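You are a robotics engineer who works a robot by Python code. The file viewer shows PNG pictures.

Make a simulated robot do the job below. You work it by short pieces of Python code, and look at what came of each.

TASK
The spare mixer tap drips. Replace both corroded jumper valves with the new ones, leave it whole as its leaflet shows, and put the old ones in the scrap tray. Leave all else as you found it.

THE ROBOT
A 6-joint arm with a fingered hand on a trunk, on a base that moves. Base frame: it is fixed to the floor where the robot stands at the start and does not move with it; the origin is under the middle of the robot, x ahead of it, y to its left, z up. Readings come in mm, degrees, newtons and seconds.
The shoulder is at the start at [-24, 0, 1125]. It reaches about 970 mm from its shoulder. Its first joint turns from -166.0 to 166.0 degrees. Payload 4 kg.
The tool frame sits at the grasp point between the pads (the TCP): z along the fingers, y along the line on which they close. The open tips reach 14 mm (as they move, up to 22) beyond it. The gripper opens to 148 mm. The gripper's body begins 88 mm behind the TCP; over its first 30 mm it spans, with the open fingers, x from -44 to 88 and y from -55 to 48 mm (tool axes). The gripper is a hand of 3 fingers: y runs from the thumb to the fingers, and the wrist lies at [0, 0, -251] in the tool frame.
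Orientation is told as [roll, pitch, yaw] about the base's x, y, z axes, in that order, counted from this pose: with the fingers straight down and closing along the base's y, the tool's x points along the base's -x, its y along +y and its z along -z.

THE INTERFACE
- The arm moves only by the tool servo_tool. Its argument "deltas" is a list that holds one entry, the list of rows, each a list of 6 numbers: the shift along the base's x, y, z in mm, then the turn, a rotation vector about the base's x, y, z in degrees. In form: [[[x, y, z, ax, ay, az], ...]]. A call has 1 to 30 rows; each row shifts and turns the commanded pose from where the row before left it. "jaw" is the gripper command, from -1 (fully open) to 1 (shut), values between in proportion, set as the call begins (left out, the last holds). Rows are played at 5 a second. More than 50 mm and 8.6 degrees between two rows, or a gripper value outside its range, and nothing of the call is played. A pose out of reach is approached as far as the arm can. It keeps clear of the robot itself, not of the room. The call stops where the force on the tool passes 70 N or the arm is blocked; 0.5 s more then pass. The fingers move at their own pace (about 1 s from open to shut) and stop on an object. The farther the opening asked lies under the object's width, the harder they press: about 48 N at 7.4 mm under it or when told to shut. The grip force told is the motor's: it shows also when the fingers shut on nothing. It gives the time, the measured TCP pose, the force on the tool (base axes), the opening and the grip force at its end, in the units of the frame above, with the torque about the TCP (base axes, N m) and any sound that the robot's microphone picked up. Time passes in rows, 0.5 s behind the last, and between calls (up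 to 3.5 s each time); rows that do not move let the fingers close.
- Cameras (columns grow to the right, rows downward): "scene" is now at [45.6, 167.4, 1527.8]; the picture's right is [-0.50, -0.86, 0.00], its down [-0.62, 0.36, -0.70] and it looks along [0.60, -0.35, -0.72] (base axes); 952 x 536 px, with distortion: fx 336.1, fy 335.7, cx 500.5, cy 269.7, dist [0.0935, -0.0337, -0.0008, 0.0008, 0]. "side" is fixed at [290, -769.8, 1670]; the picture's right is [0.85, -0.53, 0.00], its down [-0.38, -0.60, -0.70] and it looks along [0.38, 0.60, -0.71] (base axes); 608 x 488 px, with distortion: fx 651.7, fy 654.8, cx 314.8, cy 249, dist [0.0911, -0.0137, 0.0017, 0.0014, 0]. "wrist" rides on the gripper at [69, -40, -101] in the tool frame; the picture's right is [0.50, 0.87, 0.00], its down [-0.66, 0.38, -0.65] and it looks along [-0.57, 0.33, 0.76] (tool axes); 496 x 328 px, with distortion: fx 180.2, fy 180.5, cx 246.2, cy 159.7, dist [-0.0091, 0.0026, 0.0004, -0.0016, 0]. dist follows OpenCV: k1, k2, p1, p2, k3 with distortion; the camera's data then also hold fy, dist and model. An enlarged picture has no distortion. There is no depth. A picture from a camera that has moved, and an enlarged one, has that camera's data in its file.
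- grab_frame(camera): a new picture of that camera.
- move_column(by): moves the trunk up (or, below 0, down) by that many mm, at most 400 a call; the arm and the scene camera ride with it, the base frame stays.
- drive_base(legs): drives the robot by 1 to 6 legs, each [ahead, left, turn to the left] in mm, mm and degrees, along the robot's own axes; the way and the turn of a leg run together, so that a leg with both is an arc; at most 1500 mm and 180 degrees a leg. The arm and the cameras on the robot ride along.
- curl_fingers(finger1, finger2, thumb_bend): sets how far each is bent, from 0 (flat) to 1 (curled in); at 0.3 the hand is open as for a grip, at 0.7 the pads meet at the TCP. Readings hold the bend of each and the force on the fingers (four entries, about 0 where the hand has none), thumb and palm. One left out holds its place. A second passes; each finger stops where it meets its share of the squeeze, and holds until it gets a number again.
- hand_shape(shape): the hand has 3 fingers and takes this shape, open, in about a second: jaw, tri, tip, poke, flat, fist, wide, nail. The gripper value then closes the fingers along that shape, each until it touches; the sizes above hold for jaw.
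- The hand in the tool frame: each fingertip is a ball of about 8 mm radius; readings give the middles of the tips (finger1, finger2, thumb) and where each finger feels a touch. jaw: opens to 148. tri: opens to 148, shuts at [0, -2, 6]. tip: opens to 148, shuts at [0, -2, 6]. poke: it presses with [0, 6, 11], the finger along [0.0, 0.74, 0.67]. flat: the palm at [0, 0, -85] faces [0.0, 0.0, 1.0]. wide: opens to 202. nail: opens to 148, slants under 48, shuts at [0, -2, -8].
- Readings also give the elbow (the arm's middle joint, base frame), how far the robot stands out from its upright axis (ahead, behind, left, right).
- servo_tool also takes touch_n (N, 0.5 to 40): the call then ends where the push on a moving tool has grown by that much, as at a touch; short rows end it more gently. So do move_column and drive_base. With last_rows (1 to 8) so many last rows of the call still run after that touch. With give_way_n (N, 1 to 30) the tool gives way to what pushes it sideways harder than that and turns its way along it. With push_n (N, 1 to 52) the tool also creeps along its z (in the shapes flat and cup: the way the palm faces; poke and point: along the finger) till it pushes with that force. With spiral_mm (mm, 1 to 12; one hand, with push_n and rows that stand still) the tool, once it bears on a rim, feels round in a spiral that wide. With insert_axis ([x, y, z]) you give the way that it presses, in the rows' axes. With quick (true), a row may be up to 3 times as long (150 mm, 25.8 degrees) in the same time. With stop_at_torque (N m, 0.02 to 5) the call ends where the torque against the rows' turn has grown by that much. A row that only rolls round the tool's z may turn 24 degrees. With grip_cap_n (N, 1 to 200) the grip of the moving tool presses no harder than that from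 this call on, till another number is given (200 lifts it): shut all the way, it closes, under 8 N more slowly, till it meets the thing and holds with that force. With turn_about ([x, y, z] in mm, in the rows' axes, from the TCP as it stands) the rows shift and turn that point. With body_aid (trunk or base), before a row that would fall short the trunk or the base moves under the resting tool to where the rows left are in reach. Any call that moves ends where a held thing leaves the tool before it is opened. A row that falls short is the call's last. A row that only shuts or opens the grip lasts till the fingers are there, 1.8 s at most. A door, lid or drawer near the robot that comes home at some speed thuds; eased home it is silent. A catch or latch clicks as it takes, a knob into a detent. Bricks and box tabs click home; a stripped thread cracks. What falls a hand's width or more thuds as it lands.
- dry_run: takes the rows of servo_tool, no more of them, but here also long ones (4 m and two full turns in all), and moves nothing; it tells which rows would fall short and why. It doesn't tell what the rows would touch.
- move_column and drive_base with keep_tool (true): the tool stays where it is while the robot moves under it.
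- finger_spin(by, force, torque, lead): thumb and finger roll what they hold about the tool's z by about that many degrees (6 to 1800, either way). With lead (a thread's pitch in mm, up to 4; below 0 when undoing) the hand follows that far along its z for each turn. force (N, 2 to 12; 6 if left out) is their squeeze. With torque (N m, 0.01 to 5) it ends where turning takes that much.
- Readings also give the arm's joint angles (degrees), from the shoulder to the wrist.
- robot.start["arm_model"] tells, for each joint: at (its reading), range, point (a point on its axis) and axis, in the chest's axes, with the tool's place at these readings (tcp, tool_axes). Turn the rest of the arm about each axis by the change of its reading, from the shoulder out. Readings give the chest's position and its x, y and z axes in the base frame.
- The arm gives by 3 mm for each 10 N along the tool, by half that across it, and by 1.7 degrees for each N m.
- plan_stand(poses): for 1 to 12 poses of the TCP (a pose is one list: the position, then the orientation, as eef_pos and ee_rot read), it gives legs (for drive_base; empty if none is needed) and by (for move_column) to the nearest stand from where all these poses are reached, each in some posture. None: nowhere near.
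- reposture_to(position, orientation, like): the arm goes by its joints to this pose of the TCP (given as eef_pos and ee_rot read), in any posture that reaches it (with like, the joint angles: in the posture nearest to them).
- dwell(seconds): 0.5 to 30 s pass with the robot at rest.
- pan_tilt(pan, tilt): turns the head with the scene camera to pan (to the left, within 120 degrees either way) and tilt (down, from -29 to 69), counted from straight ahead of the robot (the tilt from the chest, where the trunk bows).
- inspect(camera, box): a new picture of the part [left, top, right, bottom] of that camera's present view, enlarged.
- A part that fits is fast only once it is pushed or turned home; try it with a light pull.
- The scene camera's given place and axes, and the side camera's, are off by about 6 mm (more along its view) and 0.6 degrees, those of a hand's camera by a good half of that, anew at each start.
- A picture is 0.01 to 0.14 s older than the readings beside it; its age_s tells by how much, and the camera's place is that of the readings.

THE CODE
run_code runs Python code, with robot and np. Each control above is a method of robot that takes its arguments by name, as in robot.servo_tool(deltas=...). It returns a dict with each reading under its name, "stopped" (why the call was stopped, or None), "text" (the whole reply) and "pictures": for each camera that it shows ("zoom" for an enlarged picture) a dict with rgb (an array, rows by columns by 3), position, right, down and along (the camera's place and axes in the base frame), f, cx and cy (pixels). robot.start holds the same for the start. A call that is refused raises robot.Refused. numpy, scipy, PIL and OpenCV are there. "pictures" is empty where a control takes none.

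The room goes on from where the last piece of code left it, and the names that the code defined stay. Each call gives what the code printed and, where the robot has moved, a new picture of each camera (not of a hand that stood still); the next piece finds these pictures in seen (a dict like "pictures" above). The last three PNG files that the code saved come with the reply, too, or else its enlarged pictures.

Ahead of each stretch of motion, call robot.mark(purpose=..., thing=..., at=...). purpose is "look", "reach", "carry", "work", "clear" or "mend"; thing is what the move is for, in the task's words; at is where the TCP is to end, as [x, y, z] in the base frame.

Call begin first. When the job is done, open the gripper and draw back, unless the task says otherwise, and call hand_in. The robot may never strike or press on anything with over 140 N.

Request:
begin()

```text
The code runs in /workdir/runs/start0.
time: 0.0
eef_pos: [317.0, 135.4, 1220.0]
ee_rot: [0.0, 0.0, 0.0]
ft_force: [-0.1, -0.3, -0.2]
ft_torque: [0.02, -0.01, 0.0]
opening: 148.1
finger_force: 0.0
shape: jaw
bend: [0.3, 0.3, 0.3]
finger forces: [0.0, 0.0, 0.0, 0.1, 0.0, 0.1]
fingertips: [[70.7, 41.0, 5.4], [-70.5, 41.1, 6.5], [-0.1, -81.8, 5.7]]
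joint angles: [-24.8, -9.5, 0.0, 103.8, -3.2, 78.8, -64.8]
elbow: [2.1, -10.9, 1502.2]
trunk travel left (down, up): [-275.0, 42.0]
robot x, y, heading: [1.9, 1.7, 0.2]
stands out: [401.0, 278.0, 360.0, 260.0]
chest position: [-54.3, -0.0, 1128.4]
chest axes: [[0.9912, 0.0, -0.1322], [0.0, 1.0, 0.0], [0.1322, 0.0, 0.9912]]
head pan, tilt: [-30.2, 45.7]
at 0 s; pictures: scene, wrist, side
```

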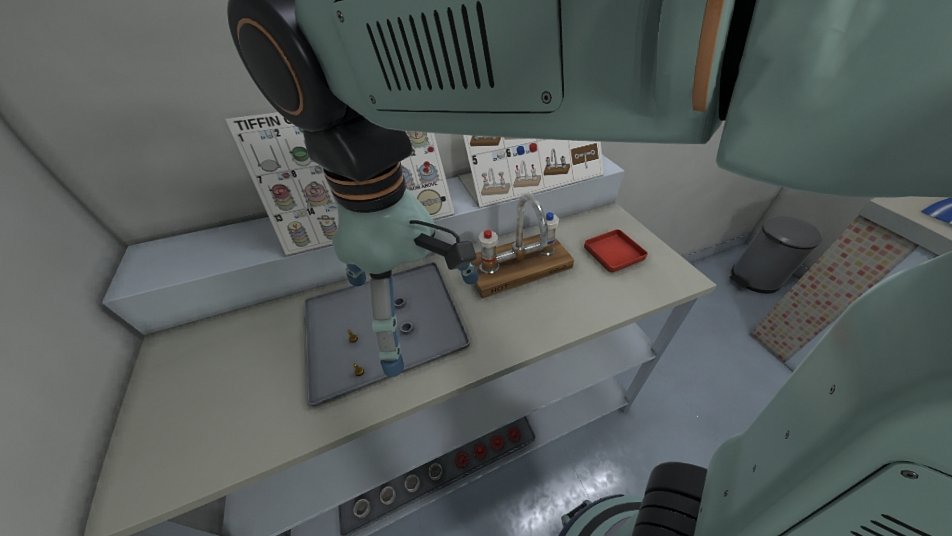

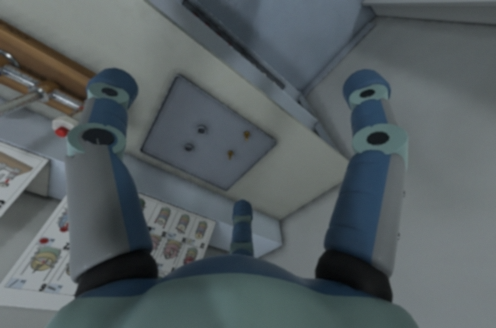

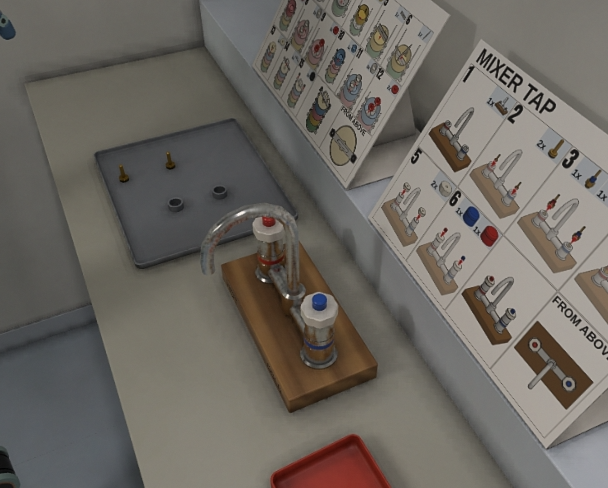

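```python
from PIL import Image
import cv2, os
print(os.getcwd())
print(robot.start.keys())
print(robot.start['arm_model'])
def save(p,name,scale=1):
    im=Image.fromarray(p['rgb'])
    if scale!=1: im=im.resize((int(im.width*scale),int(im.height*scale)),Image.LANCZOS)
    im.save(name)
r=robot.inspect(camera='side',box=[360,30,608,280]); z=r['pictures']['zoom']; print({k:(v if k!='rgb' else v.shape) for k,v in z.items()}); save(z,'a.png')
r=robot.inspect(camera='side',box=[360,200,608,450]); save(r['pictures']['zoom'],'b.png')
r=robot.inspect(camera='side',box=[180,185,400,415]); save(r['pictures']['zoom'],'c.png')
print(r['text'])
```

```text
/workdir/runs/start0
dict_keys(['stopped', 'text', 'time', 'eef_pos', 'ee_rot', 'ft_force', 'ft_torque', 'opening', 'finger_force', 'shape', 'bend', 'finger forces', 'fingertips', 'joint angles', 'elbow', 'trunk travel left (down, up)', 'robot x, y, heading', 'stands out', 'chest position', 'chest axes', 'head pan, tilt', 'pictures', 'arm_model'])
{'at': [-24.75, -9.47, 0.0, 103.81, -3.24, 78.77, -64.8], 'range': [[-164.0, 164.0], [-84.0, 118.0], [0.0, 0.0], [2.0, 147.0], [-164.0, 164.0], [-115.0, 115.0], [-172.0, 172.0]], 'point': [[30.0, 0.0, -167.5], [30.0, 0.0, 0.0], [13.2, -7.7, 110.8], [8.1, -10.1, 375.6], [110.9, 37.3, 405.1], [323.7, 135.4, 387.3], [332.9, 135.4, 317.9]], 'axis': [[0.0, 0.0, -1.0], [-0.4187, 0.9081, 0.0], [0.0, 0.0, 0.0], [-0.4187, 0.9081, 0.0], [0.9055, 0.4175, -0.0757], [-0.4219, 0.9049, -0.0564], [0.1323, -0.0001, -0.9912]], 'slides': [False, False, False, False, False, False, False], 'tcp': [356.8, 135.4, 138.8], 'tool_axes': [[-0.9912, 0.0001, -0.1323], [0.0001, 1.0, 0.0], [0.1323, -0.0001, -0.9912]]}
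{'position': array([ 290. , -769.8, 1670. ]), 'right': array([ 0.8458, -0.5334,  0.    ]), 'down': array([-0.3784, -0.6001, -0.7048]), 'along': array([ 0.3759,  0.5961, -0.7094]), 'f': 1283.9, 'cx': -3.9, 'cy': 425.6, 'age_s': 0.1, 'rgb': (486, 608, 3)}
2.14 times; it has an f, cx and cy of its own
at 0 s; pictures: a.png, b.png, c.png
```

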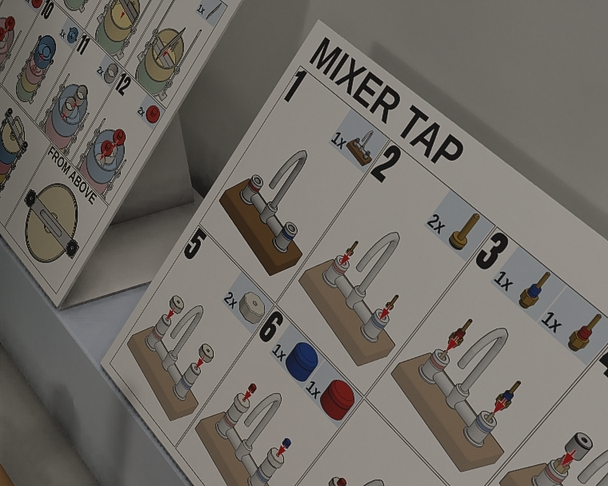

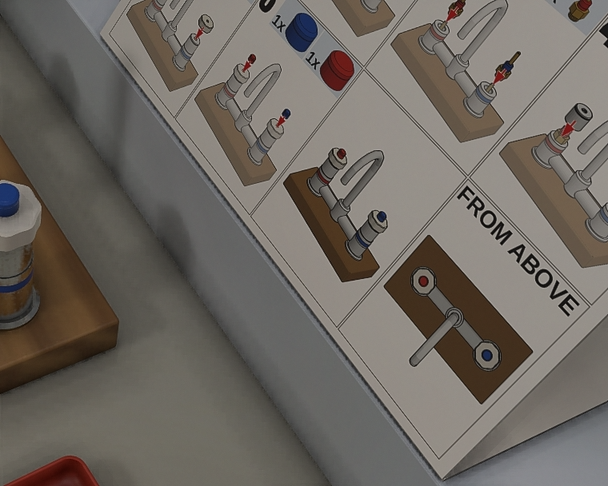

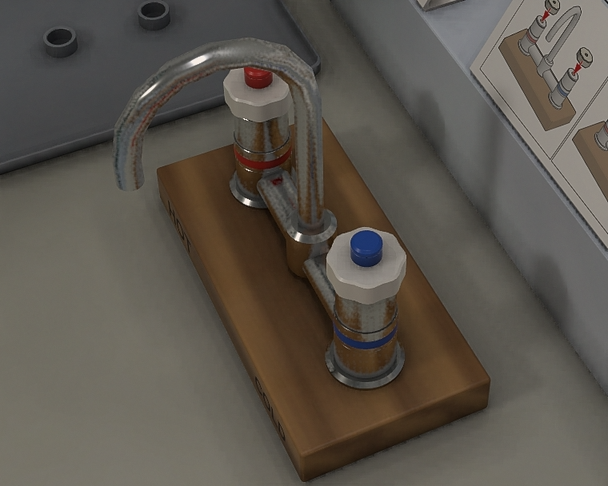

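```python
def zoom(cam,box,name,scale=1):
    r=robot.inspect(camera=cam,box=box); z=r['pictures']['zoom']; save(z,name,scale); return z
z1=zoom('side',[500,110,608,210],'a.png',1.5)
z2=zoom('side',[508,190,608,330],'b.png',1.5)
z3=zoom('scene',[455,125,615,215],'c.png',1.3)
```

```text
at 0 s; pictures: a.png, b.png, c.png
```

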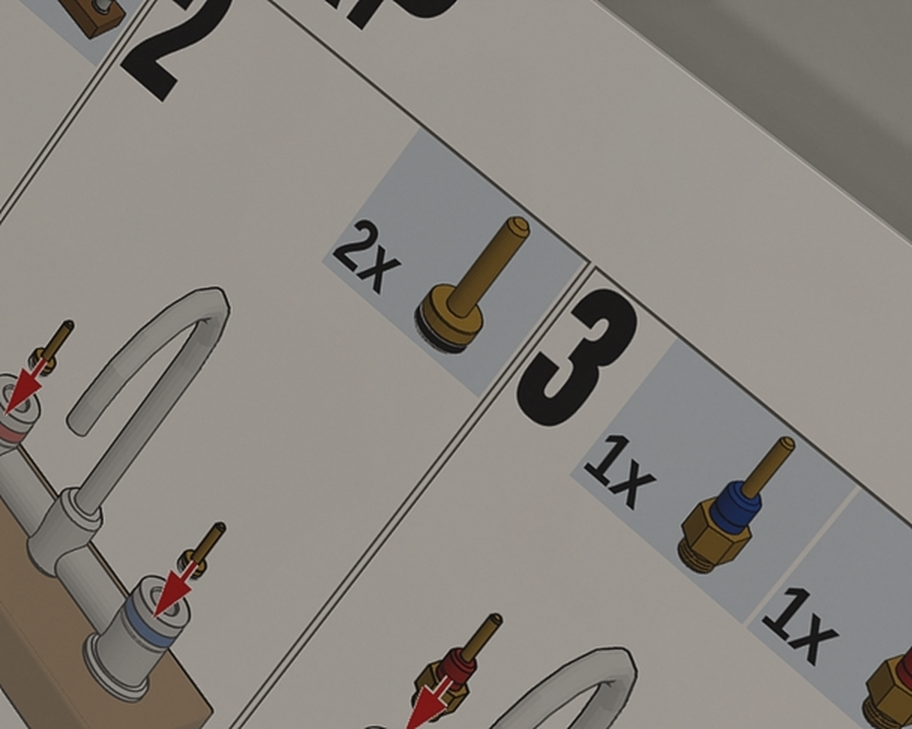

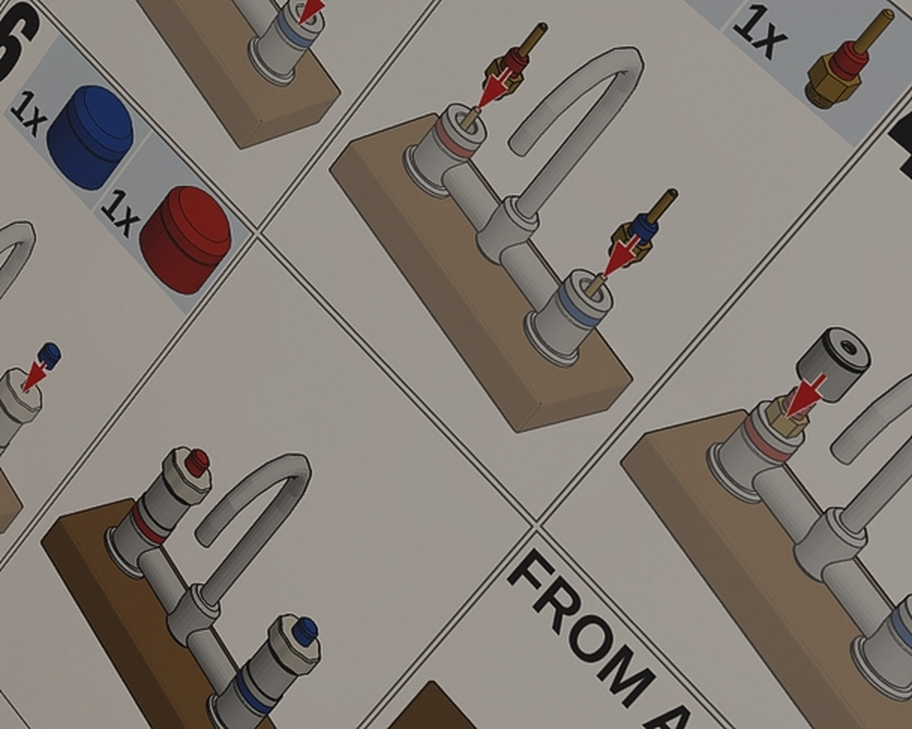

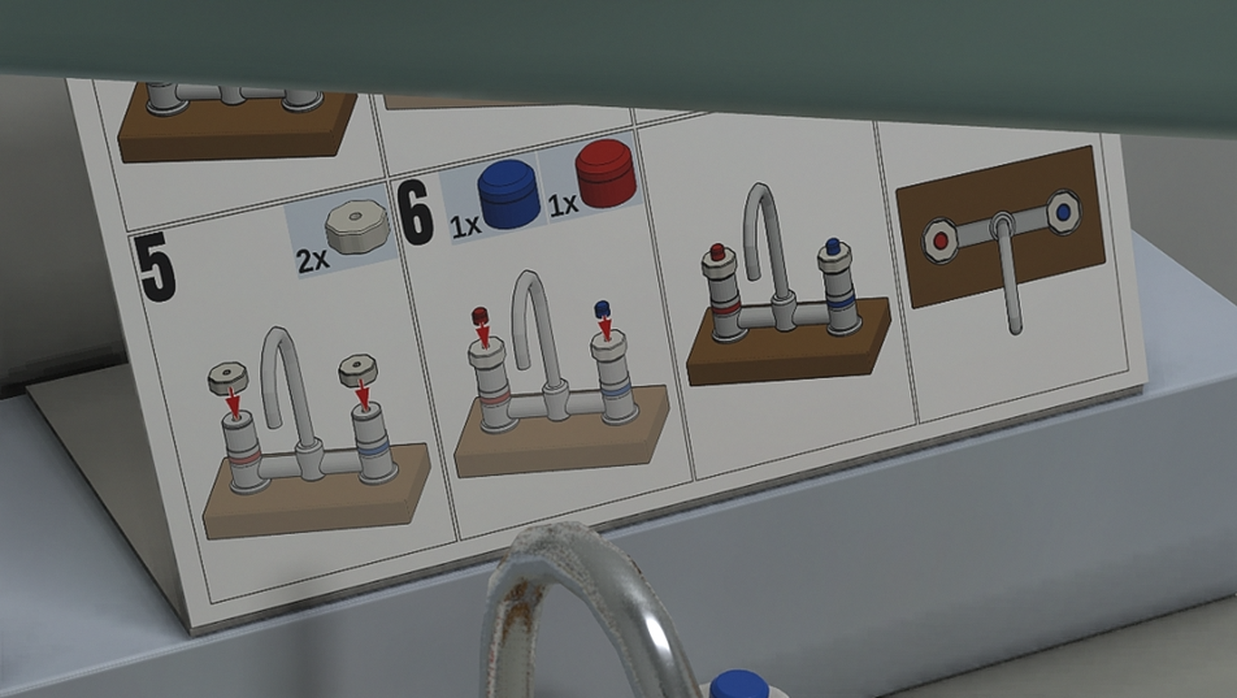

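```python
z4=zoom('side',[100,135,240,235],'a.png',1.5)
z5=zoom('scene',[450,185,660,305],'b.png',1.3)
z6=zoom('scene',[290,255,490,410],'c.png',1.3)
```

```text
at 0 s; pictures: a.png, b.png, c.png
```

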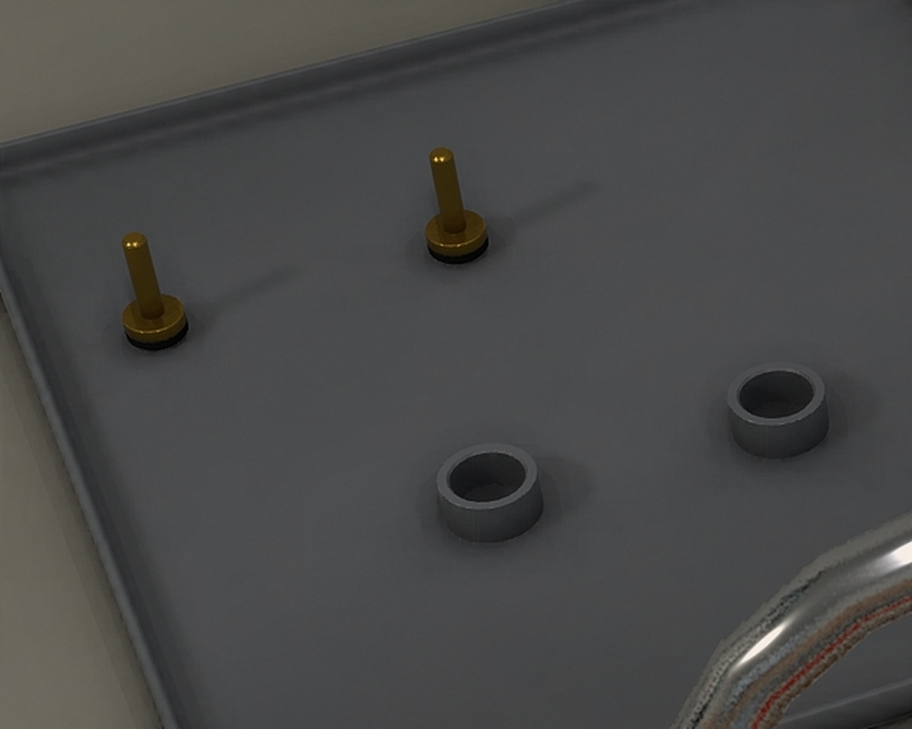

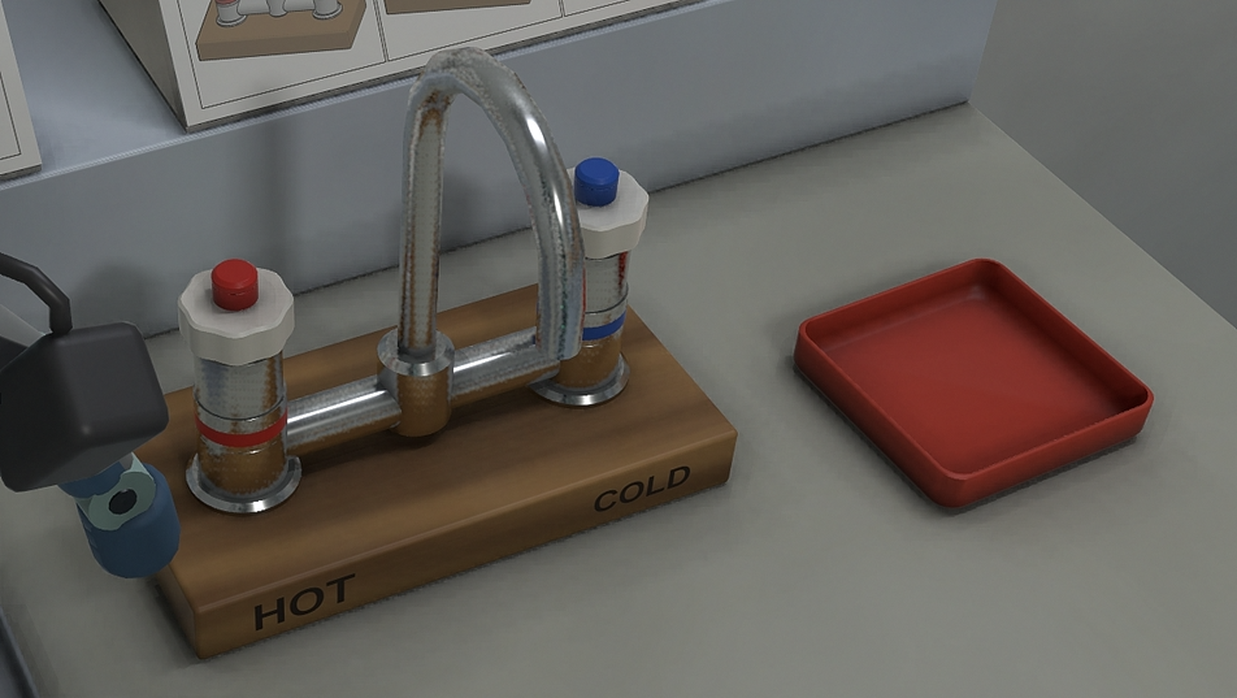

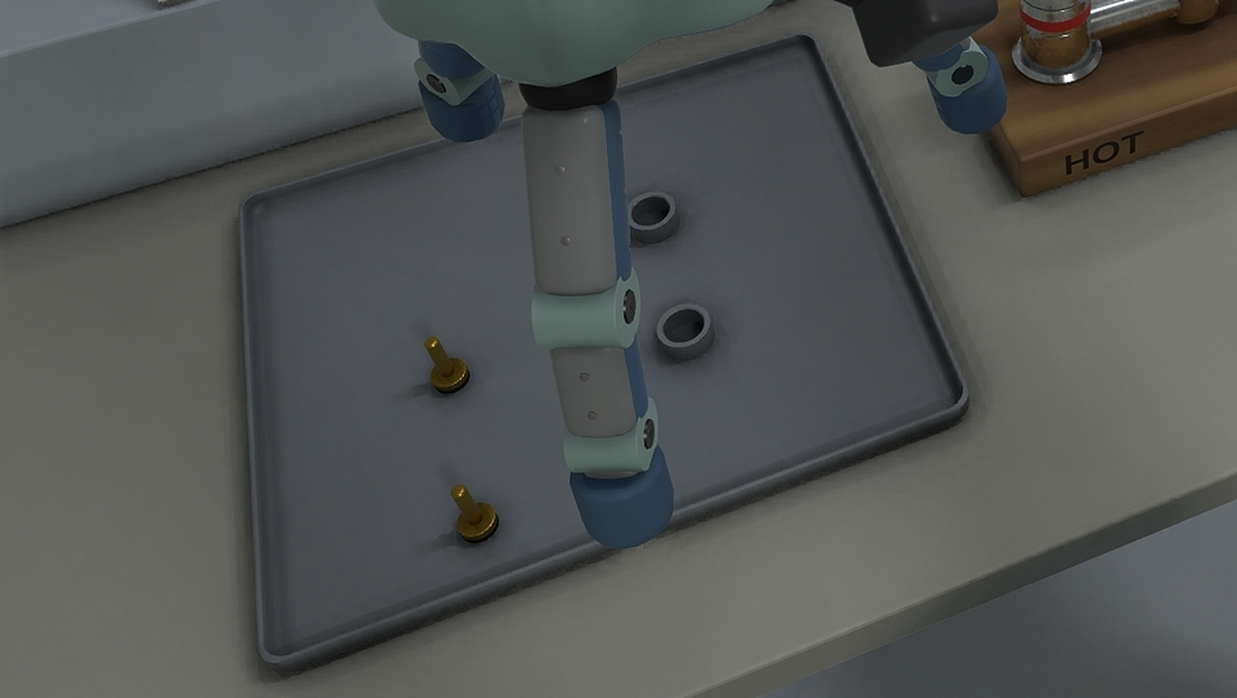

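```python
def ray(p,u,v):
    d=np.array(p['along'])+np.array(p['right'])*(u-p['cx'])/p['f']+np.array(p['down'])*(v-p['cy'])/p.get('fy',p['f'])
    return np.array(p['position'],float),d/np.linalg.norm(d)
def proj(p,X):
    d=np.array(X,float)-np.array(p['position'])
    z=d@np.array(p['along'])
    return np.array([p['cx']+p['f']*(d@np.array(p['right']))/z,p['cy']+p.get('fy',p['f'])*(d@np.array(p['down']))/z])
def tri(rays):
    A=np.zeros((3,3));b=np.zeros(3)
    for o,d in rays:
        M=np.eye(3)-np.outer(d,d);A+=M;b+=M@o
    X=np.linalg.solve(A,b)
    return X,[float(np.linalg.norm((np.eye(3)-np.outer(d,d))@(X-o))) for o,d in rays]
def onz(p,u,v,z):
    o,d=ray(p,u,v); return o+d*(z-o[2])/d[2]
sH=zoom('side',[225,205,325,295],'a.png',1.5)
sC=zoom('side',[270,285,370,375],'b.png',1.5)
cT=zoom('scene',[440,195,600,290],'c.png',1.5)
for z in (sH,sC,cT): print({k:(v if k!='rgb' else v.shape) for k,v in z.items()})
print({k:(v if k!='rgb' else v.shape) for k,v in robot.start['pictures']['wrist'].items()})
```

```text
{'position': array([ 290. , -769.8, 1670. ]), 'right': array([ 0.8458, -0.5334,  0.    ]), 'down': array([-0.3784, -0.6001, -0.7048]), 'along': array([ 0.3759,  0.5961, -0.7094]), 'f': 3538.9, 'cx': 519.8, 'cy': 237.7, 'age_s': 0.1, 'rgb': (486, 608, 3)}
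{'position': array([ 290. , -769.8, 1670. ]), 'right': array([ 0.8458, -0.5334,  0.    ]), 'down': array([-0.3784, -0.6001, -0.7048]), 'along': array([ 0.3759,  0.5961, -0.7094]), 'f': 3558.4, 'cx': 275.8, 'cy': -195.5, 'age_s': 0.1, 'rgb': (486, 608, 3)}
{'position': array([  45.6,  167.4, 1527.8]), 'right': array([-0.503 , -0.8643,  0.    ]), 'down': array([-0.6188,  0.3601, -0.6981]), 'along': array([ 0.6034, -0.3512, -0.716 ]), 'f': 1905.2, 'cx': 367.4, 'cy': 421.3, 'age_s': 0.114, 'rgb': (537, 952, 3)}
{'position': array([ 249.7,   96. , 1319.6]), 'right': array([-4.999e-01,  8.661e-01, -7.000e-04]), 'down': array([0.6557, 0.3789, 0.6531]), 'along': array([ 0.5658,  0.326 , -0.7573]), 'f': 180.2, 'cx': 246.2, 'cy': 159.7, 'fy': 180.5, 'dist': array([-0.0091,  0.0026,  0.0004, -0.0016,  0.    ]), 'model': 'radial', 'age_s': 0.101, 'rgb': (328, 496, 3)}
at 0 s; pictures: a.png, b.png, c.png
```

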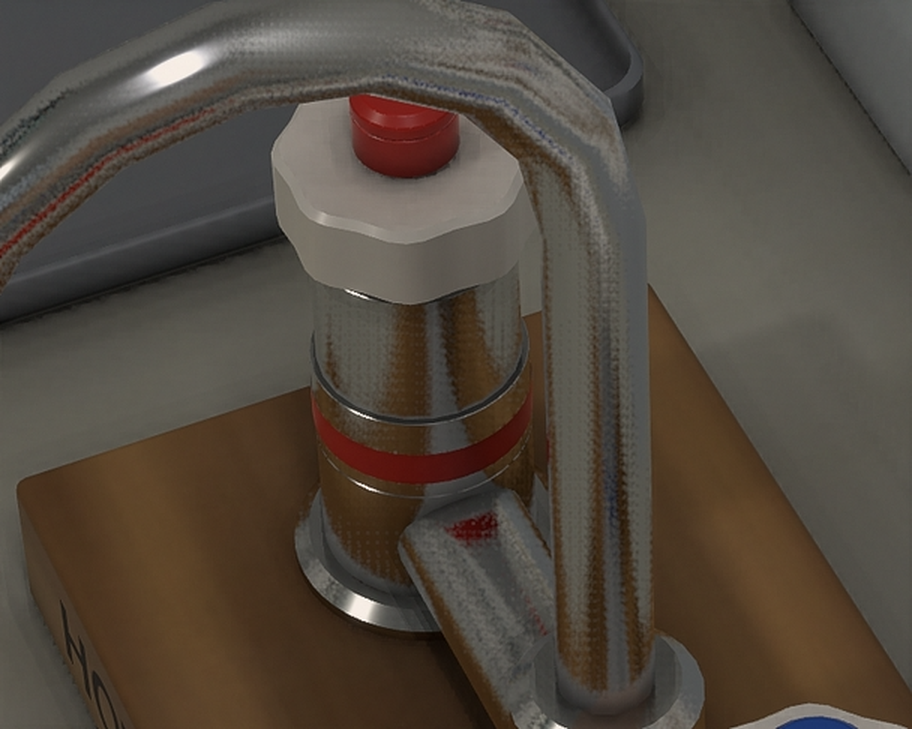

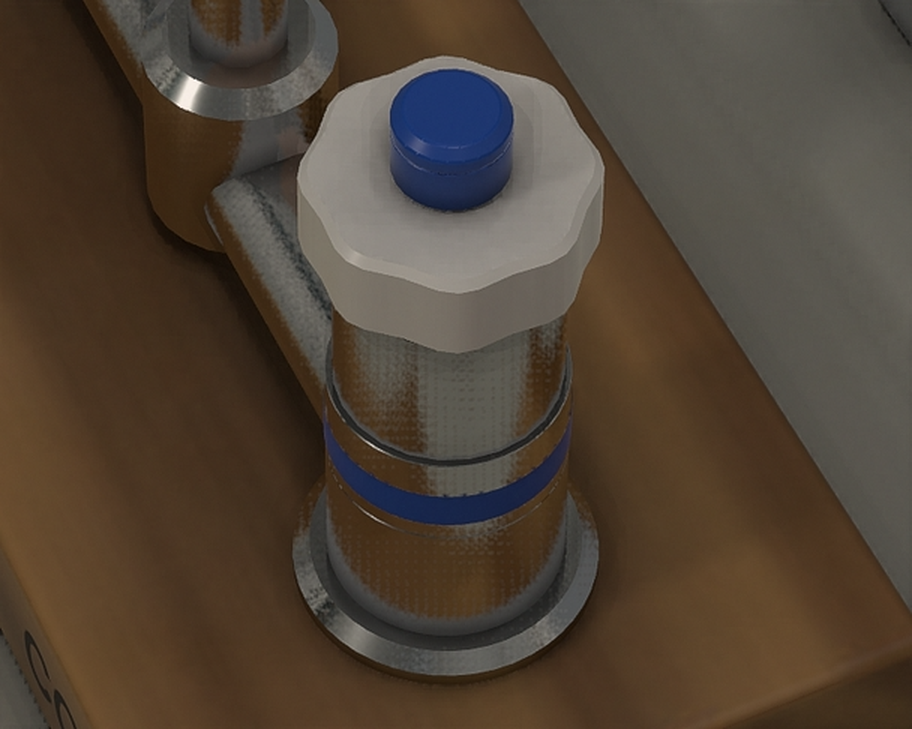

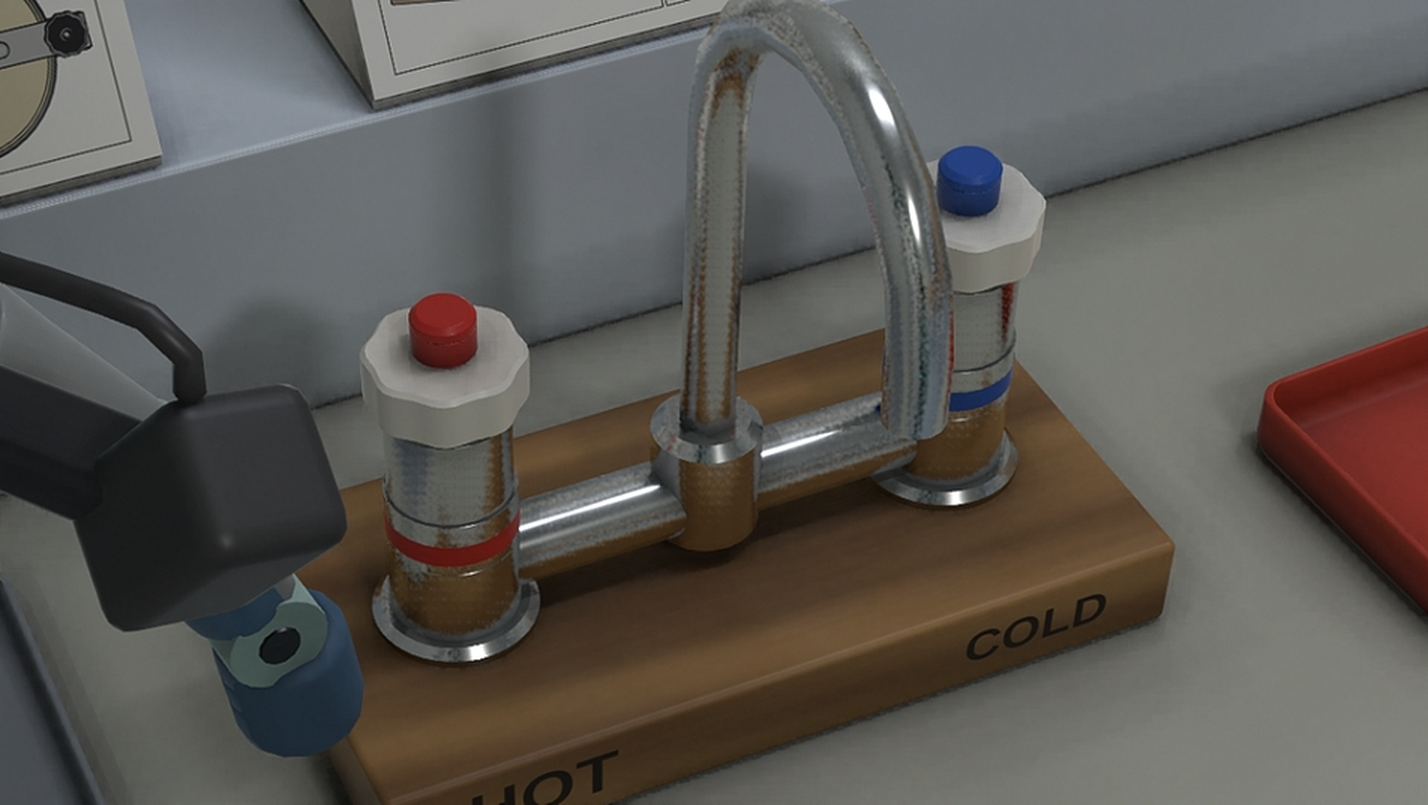

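```python
np.set_printoptions(precision=1,suppress=True,linewidth=150)
def T(name,*obs):
    X,e=tri([ray(p,u/s,v/s) for p,s,u,v in obs]); print(name,X,np.round(e,1)); return X
bc=T('bluecap',(sC,1.5,451,109),(cT,1.5,970,162))
rc=T('redcap',(sH,1.5,404,88),(cT,1.5,442,312))
T('flC',(sC,1.5,446,553),(cT,1.5,946,457))
T('flH',(sH,1.5,421,540),(cT,1.5,456,606))
T('vA top',(z4,1.5,134,240),(z6,1.3,459,491))
T('vB top',(z4,1.5,441,155),(z6,1.3,431,343))
T('vA disc',(z4,1.5,153,313),(z6,1.3,477,519))
T('vB disc',(z4,1.5,456,229),(z6,1.3,449,372))
T('ring1',(z4,1.5,487,475),(z6,1.3,684,325))
T('ring2',(z4,1.5,776,394),(z6,1.3,652,211))
sA=zoom('side',[80,100,330,300],'a.png',1.5)
sB=zoom('side',[180,270,440,488],'b.png',1.5)
cA=zoom('scene',[280,160,730,420],'c.png',1.5)
```

```text
bluecap [ 594.  -296.9 1008.7] [2.3 2.3]
redcap [ 613.3 -123.8 1010.5] [4.6 4.6]
flC [ 591.2 -299.3  890.4] [3.5 3.5]
flH [ 610.5 -124.3  892.2] [3.5 3.5]
vA top [498.  249.2 902.5] [7.4 7.4]
vB top [589.  242.  899.6] [8.2 8.2]
vA disc [497.8 248.8 876.3] [7.3 7.3]
vB disc [589.  241.2 873.1] [8. 8.]
ring1 [551.1 129.3 878.1] [6.6 6.6]
ring2 [635.1 119.3 875.7] [7.5 7.5]
at 0 s; pictures: a.png, b.png, c.png
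```

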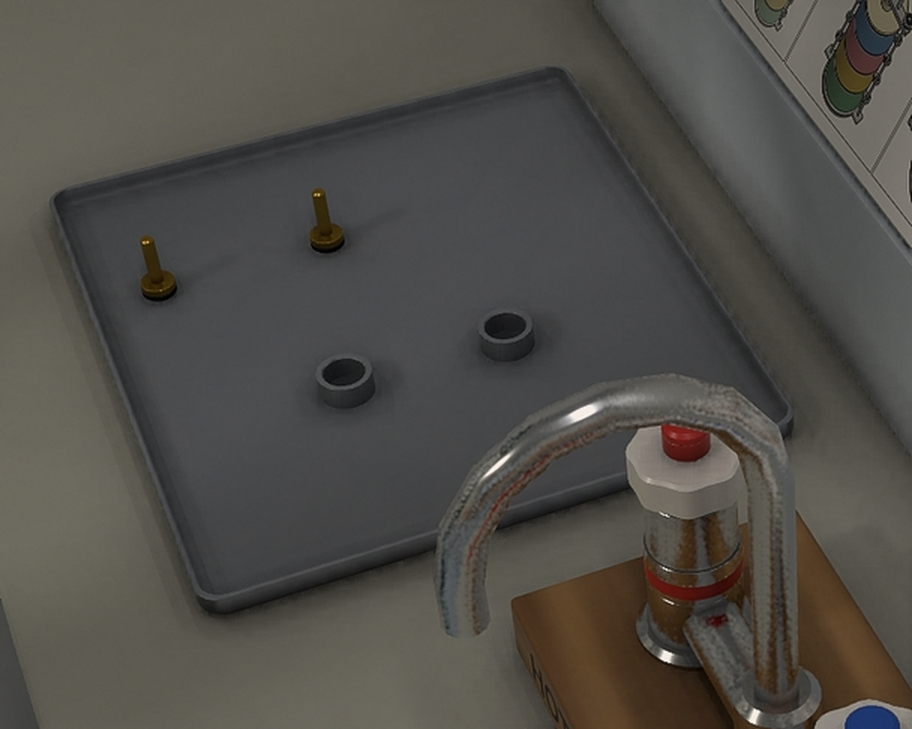

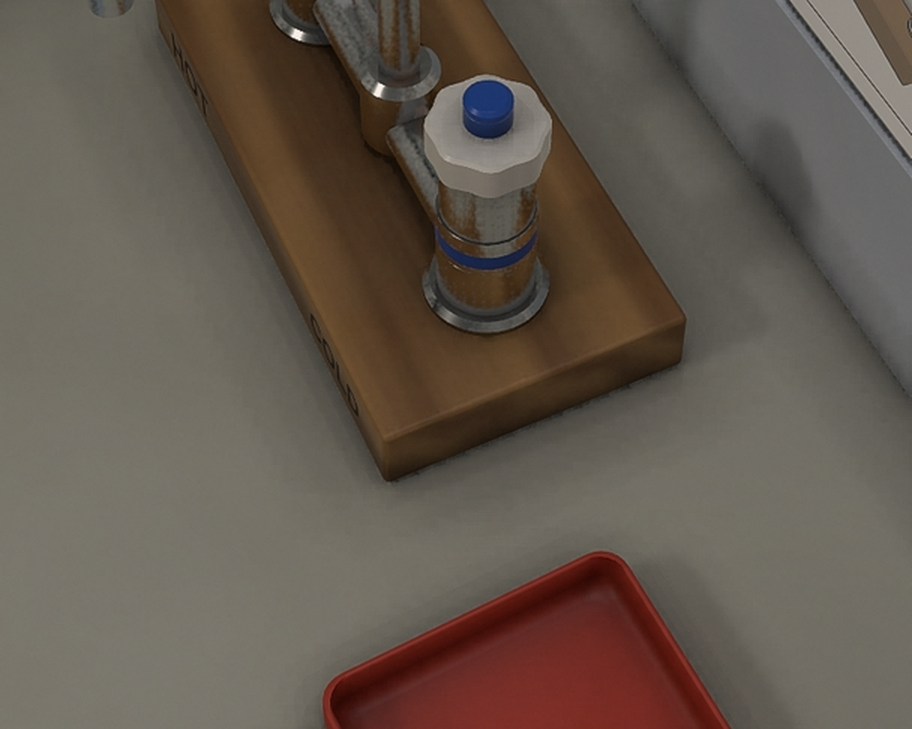

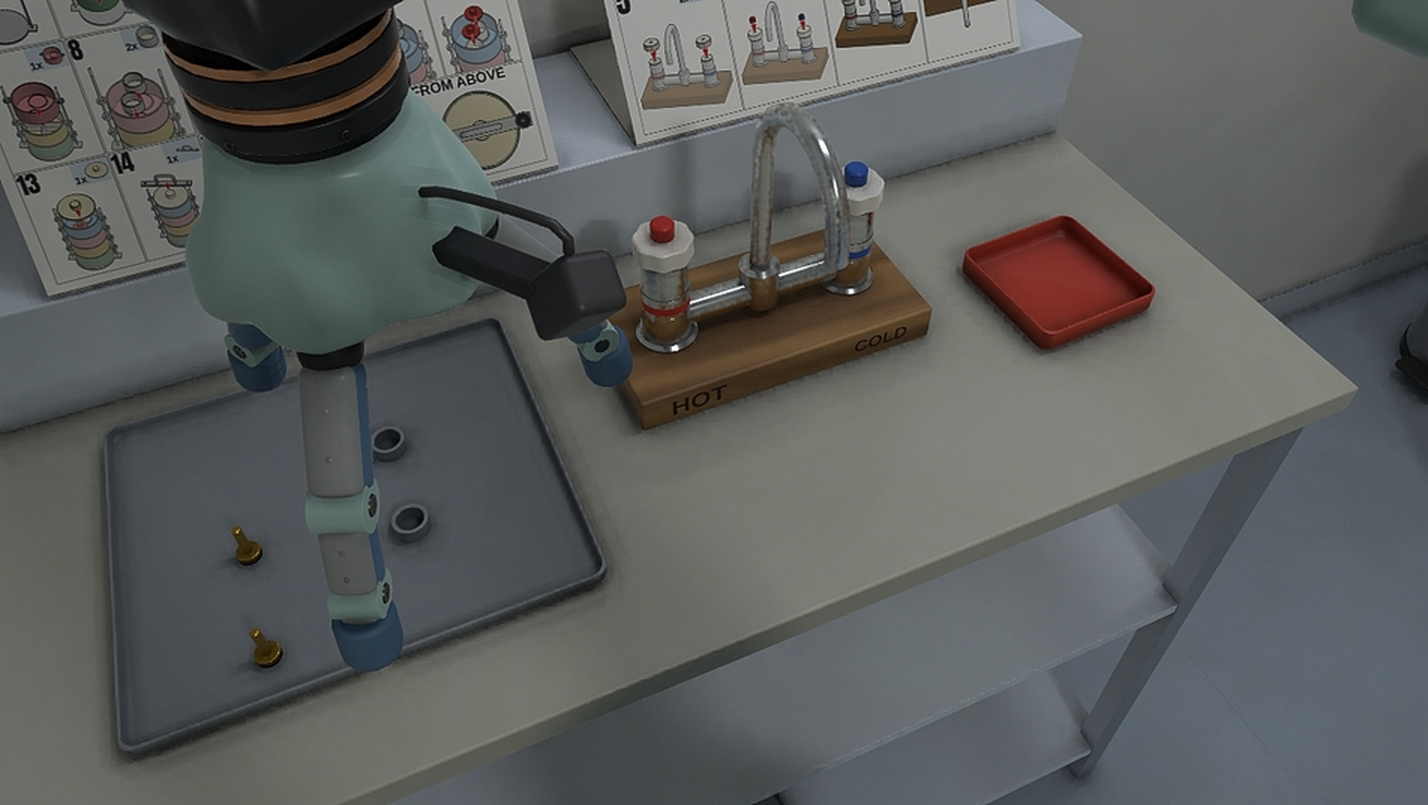

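```python
T('tray FL',(sA,1.5,55,195),(cA,1.5,124,752))
T('tray BL',(sA,1.5,560,68),(cA,1.5,106,434))
T('tray BR',(sA,1.5,790,415),(cA,1.5,497,320))
T('tray FR',(sA,1.5,210,600),(cA,1.5,604,568))
T('board HF top',(sA,1.5,512,601),(cA,1.5,642,401))
T('board CF top',(sB,1.5,386,439),(cA,1.5,930,310))
T('board CF bot',(sB,1.5,388,480),(cA,1.5,927,333))
T('red BL',(sB,1.5,610,553),(cA,1.5,965,252))
T('red FL',(sB,1.5,326,692),(cA,1.5,1045,333))
T('spout tip',(sA,1.5,465,622),(cA,1.5,836,262))
T('spout top',(sA,1.5,640,400),(cA,1.5,797,125))
T('spout base',(sB,1.5,400,70),(cA,1.5,760,264))
for u,v in [(965,252),(1045,333),(1153,288),(1066,217)]: print(onz(cA,u/1.5,v/1.5,882))
for u,v in [(1357,387),(1058,132),(0,430),(345,800)]: print(onz(cA,u/1.5,v/1.5,860))
w0=zoom('wrist',[140,60,290,200],'a.png',2)
w1=zoom('wrist',[0,30,150,170],'b.png',2)
w2=zoom('wrist',[0,0,496,328],'c.png',2)
```

```text
tray FL [475.4 344.6 877.7] [9.2 9.2]
tray BL [766.6 315.6 868.5] [10.5 10.5]
tray BR [726.4 -10.2 868.5] [8.2 8.2]
tray FR [439.1  22.5 874.3] [3.6 3.6]
board HF top [549.8 -68.4 893.2] [2.9 2.9]
board CF top [ 519.7 -339.   885.7] [1. 1.]
board CF bot [ 518.8 -340.4  857.1] [1.1 1.1]
red BL [ 571.4 -424.7  876.1] [0.4 0.4]
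red FL [ 450.4 -414.4  876.5] [1.7 1.7]
spout tip [ 483.8 -195.7 1034. ] [2.2 2.2]
spout top [ 555.7 -202.5 1108. ] [5.8 5.8]
spout base [ 602.7 -211.4  935.1] [3.3 3.3]
[ 566.1 -419.3  882. ]
[ 448.9 -409.5  882. ]
[ 442.7 -533.3  882. ]
[ 557.  -537.4  882. ]
[ 281.1 -613.   860. ]
[ 688.  -658.4  860. ]
[808.8 387.3 860. ]
[375.4 232.  860. ]
at 0 s; pictures: a.png, b.png, c.png
```

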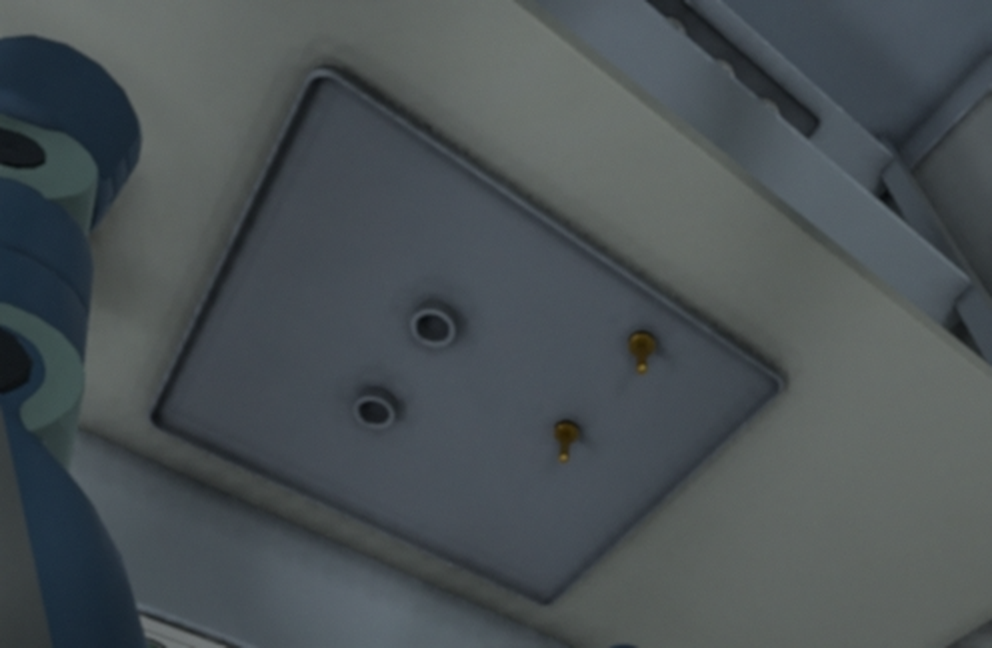

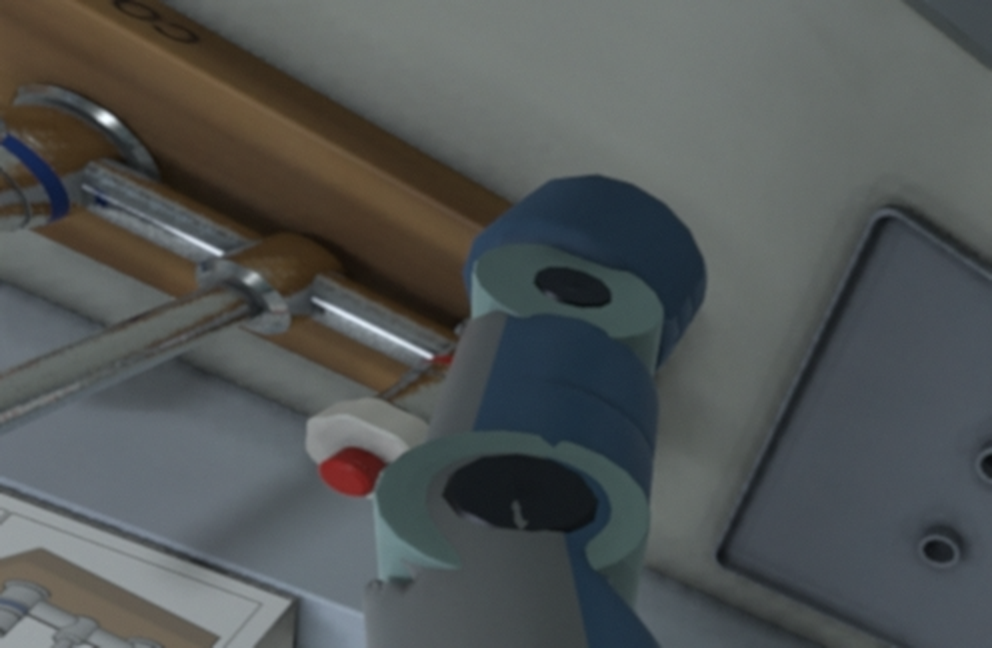

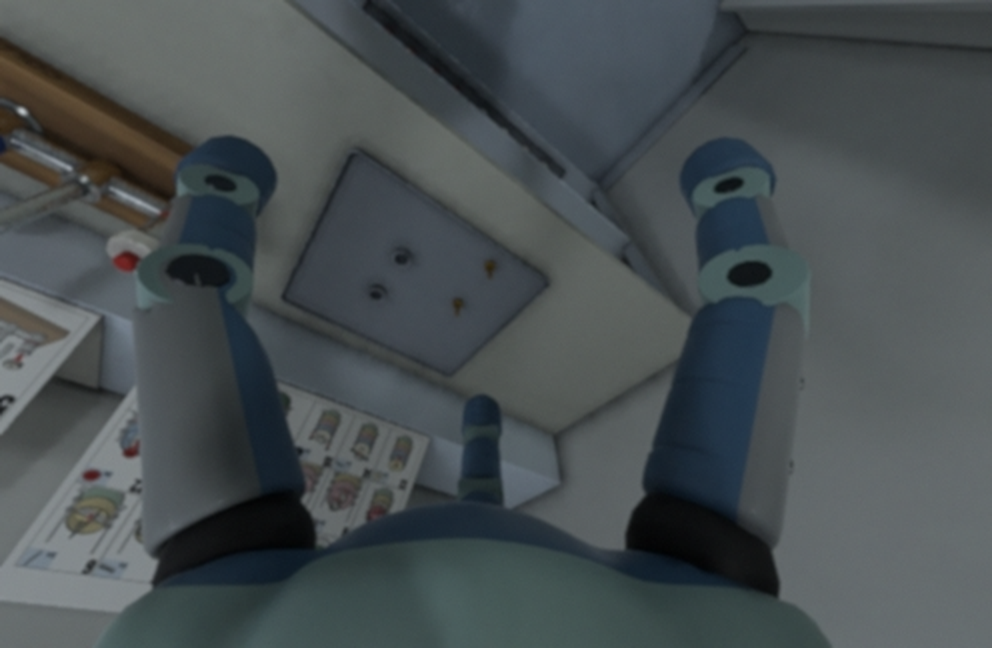

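```python
p0=np.array(robot.start['eef_pos'])
for name,P,yaw in [('hot cap',[613,-124,1005],-45),('hot up',[613,-124,1150],-45),('hot low',[613,-124,945],-45),('cold cap',[594,-297,1005],0),('cold up',[594,-297,1100],0),('cold low',[594,-297,945],0),('scrap',[520,-460,890],0),('vA',[498,249,890],0),('vB',[589,242,890],0),('ring2',[635,119,890],-45)]:
    r=robot.dry_run(deltas=[[list(np.array(P)-p0)+[0,0,yaw]]]); print(name,r['text'])
print(robot.plan_stand(poses=[[613,-124,1100,0,0,-45],[594,-297,1100,0,0,0],[594,-297,945,0,0,0],[520,-460,890,0,0,0],[589,242,890,0,0,0],[635,119,890,0,0,-45]])['text'])
from scipy.optimize import least_squares
from scipy.spatial.transform import Rotation as Rot
OBS=[] # (name, camera key, pic, u, v, sigma px)
def add(name,key,p,s,u,v,sig=1.5): OBS.append((name,key,{k:v_ for k,v_ in p.items() if k!='rgb'},(u+0.5)/s-0.5,(v+0.5)/s-0.5,sig))
for n,a,b in [('bc',(sC,1.5,451,109),(cT,1.5,970,162)),('rc',(sH,1.5,404,88),(cT,1.5,442,312)),('flC',(sC,1.5,446,553),(cT,1.5,946,457)),('flH',(sH,1.5,421,540),(cT,1.5,456,606)),
 ('vAt',(z4,1.5,134,240),(z6,1.3,459,491)),('vBt',(z4,1.5,441,155),(z6,1.3,431,343)),('vAd',(z4,1.5,153,313),(z6,1.3,477,519)),('vBd',(z4,1.5,456,229),(z6,1.3,449,372)),
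 ('r1',(z4,1.5,487,475),(z6,1.3,684,325)),('r2',(z4,1.5,776,394),(z6,1.3,652,211)),('bCFt',(sB,1.5,386,439),(cA,1.5,930,310)),('bCFb',(sB,1.5,388,480),(cA,1.5,927,333)),('bHFt',(sA,1.5,512,601),(cA,1.5,642,401)),('spb',(sB,1.5,400,70),(cA,1.5,760,264))]:
    add(n,'side',*a); add(n,'scene',*b)
add('r1','wrist',w0,2,432,327);add('r2','wrist',w0,2,375,412);add('vAt','wrist',w0,2,641,369);add('vBt','wrist',w0,2,563,458);add('vAd','wrist',w0,2,642,347);add('vBd','wrist',w0,2,566,435)
add('rc','wrist',w1,2,348,477)
def corr(p,c):
    B=np.array([p['right'],p['down'],p['along']],float).T
    U,_,Vt=np.linalg.svd(B);B=U@Vt
    q=dict(p); q['position']=np.array(p['position'])+B@c[:3]
    B2=B@Rot.from_rotvec(np.radians(c[3:])).as_matrix()
    q['right'],q['down'],q['along']=B2.T
    return q
KNOWN={}; CONS=[]
def bundle(verbose=True):
    names=sorted({o[0] for o in OBS}); keys=['side','scene','wrist']
    X0=[]
    for n in names:
        rs=[ray(o[2],o[3],o[4]) for o in OBS if o[0]==n]
        X0.append(KNOWN[n][0] if n in KNOWN and not np.isnan(KNOWN[n][0]).any() else tri(rs)[0])
    x0=np.r_[np.zeros(18),np.ravel(X0)]
    def f(x):
        C=dict(zip(keys,x[:18].reshape(3,6))); P=dict(zip(names,x[18:].reshape(-1,3))); res=[]
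        for n,k,p,u,v,s in OBS: res+=list((proj(corr(p,C[k]),P[n])-[u,v])/s)
        for k in keys:
            m=0.55 if k=='wrist' else 1
            res+=list(C[k]/(m*np.array([4,4,7,.4,.4,.4])))
        for n,(X,s) in KNOWN.items():
            if n in P: res+=list(np.nan_to_num((P[n]-X)/s))
        for a,b,ax,s in CONS: res+=[(P[a][i]-P[b][i])/s for i in ax]
        return np.array(res)
    S=least_squares(f,x0,loss='soft_l1'); cov=np.linalg.inv(S.jac.T@S.jac); sd=np.sqrt(np.diag(cov))
    C=dict(zip(keys,S.x[:18].reshape(3,6))); P=dict(zip(names,S.x[18:].reshape(-1,3)))
    if verbose:
        for k in keys: print(k,np.round(C[k],2).tolist())
        for i,n in enumerate(names): print(n,P[n],sd[18+3*i:21+3*i])
        r=f(S.x)[:2*len(OBS)].reshape(-1,2); print('rms',np.sqrt((r**2).mean()),[(OBS[i][0],OBS[i][1],r[i].round(1).tolist()) for i in range(len(OBS)) if np.abs(r[i]).max()>1.8])
    return C,P
CONS+=[('bc','rc',[2],.3),('flC','flH',[2],.3),('vAt','vBt',[2],.3),('vAd','vBd',[2],.3),('r1','r2',[2],.3),('bc','flC',[0,1],.4),('rc','flH',[0,1],.4),('vAt','vAd',[0,1],.3),('vBt','vBd',[0,1],.3),('bCFt','bHFt',[2],1)]
CAL,PT=bundle()
```

```text
hot cap every row is in reach
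fingertips at the last pose, as now bent (base frame): [[593.0, -45.0, 999.0], [693.0, -145.0, 999.0], [556.0, -182.0, 999.0]]
hot up every row is in reach
fingertips at the last pose, as now bent (base frame): [[593.0, -45.0, 1144.0], [693.0, -145.0, 1144.0], [556.0, -182.0, 1144.0]]
hot low every row is in reach
fingertips at the last pose, as now bent (base frame): [[593.0, -45.0, 939.0], [693.0, -145.0, 939.0], [556.0, -182.0, 939.0]]
cold cap every row is in reach
fingertips at the last pose, as now bent (base frame): [[524.0, -256.0, 999.0], [666.0, -256.0, 999.0], [595.0, -379.0, 999.0]]
cold up every row is in reach
fingertips at the last pose, as now bent (base frame): [[524.0, -256.0, 1094.0], [666.0, -256.0, 1094.0], [595.0, -379.0, 1094.0]]
cold low every row is in reach
fingertips at the last pose, as now bent (base frame): [[524.0, -256.0, 939.0], [666.0, -256.0, 939.0], [595.0, -379.0, 939.0]]
scrap every row is in reach
fingertips at the last pose, as now bent (base frame): [[450.0, -419.0, 884.0], [592.0, -419.0, 884.0], [521.0, -542.0, 884.0]]
vA every row is in reach
fingertips at the last pose, as now bent (base frame): [[428.0, 290.0, 884.0], [570.0, 290.0, 884.0], [499.0, 167.0, 884.0]]
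vB every row is in reach
fingertips at the last pose, as now bent (base frame): [[519.0, 283.0, 884.0], [661.0, 283.0, 884.0], [590.0, 160.0, 884.0]]
ring2 every row is in reach
fingertips at the last pose, as now bent (base frame): [[615.0, 198.0, 884.0], [715.0, 98.0, 884.0], [578.0, 61.0, 884.0]]
legs: [[75.0, -75.0, 0.0]]
by: 0.0
side [0.09, 5.14, 6.93, -0.49, 0.41, -0.24]
scene [2.49, -1.02, -2.29, 0.11, 0.05, 0.72]
wrist [0.57, 1.18, 0.09, -0.05, 0.06, -0.1]
bCFb [ 522.1 -350.8  848.4] [4.1 4.8 7.1]
bCFt [ 522.3 -349.9  878.8] [4.  4.7 6.7]
bHFt [556.3 -76.4 879.1] [4.6 3.5 6.7]
bc [ 596.2 -308.  1003. ] [4.3 4.3 5.3]
flC [ 596.3 -308.2  881.3] [4.4 4.4 6.6]
flH [ 617.2 -134.1  881.3] [4.7 3.4 6.6]
r1 [561.  123.9 862.1] [5.3 3.3 7.6]
r2 [644.9 112.8 862.1] [6.  3.3 7.6]
rc [ 617.5 -134.2 1002.9] [4.7 3.4 5.3]
spb [ 606.9 -221.8  927.2] [4.7 4.1 6.3]
vAd [509.4 247.5 856.3] [5.3 4.2 8.2]
vAt [509.4 247.5 883.4] [5.3 4.2 7.9]
vBd [600.4 238.1 856.2] [6.2 4.1 8.2]
vBt [600.4 238.2 883.4] [6.2 4.1 7.9]
rms 0.700121485050516 [('flC', 'scene', [-4.3, -0.4]), ('flH', 'side', [2.4, -0.6])]
at 0 s; pictures: scene, wrist, side
```

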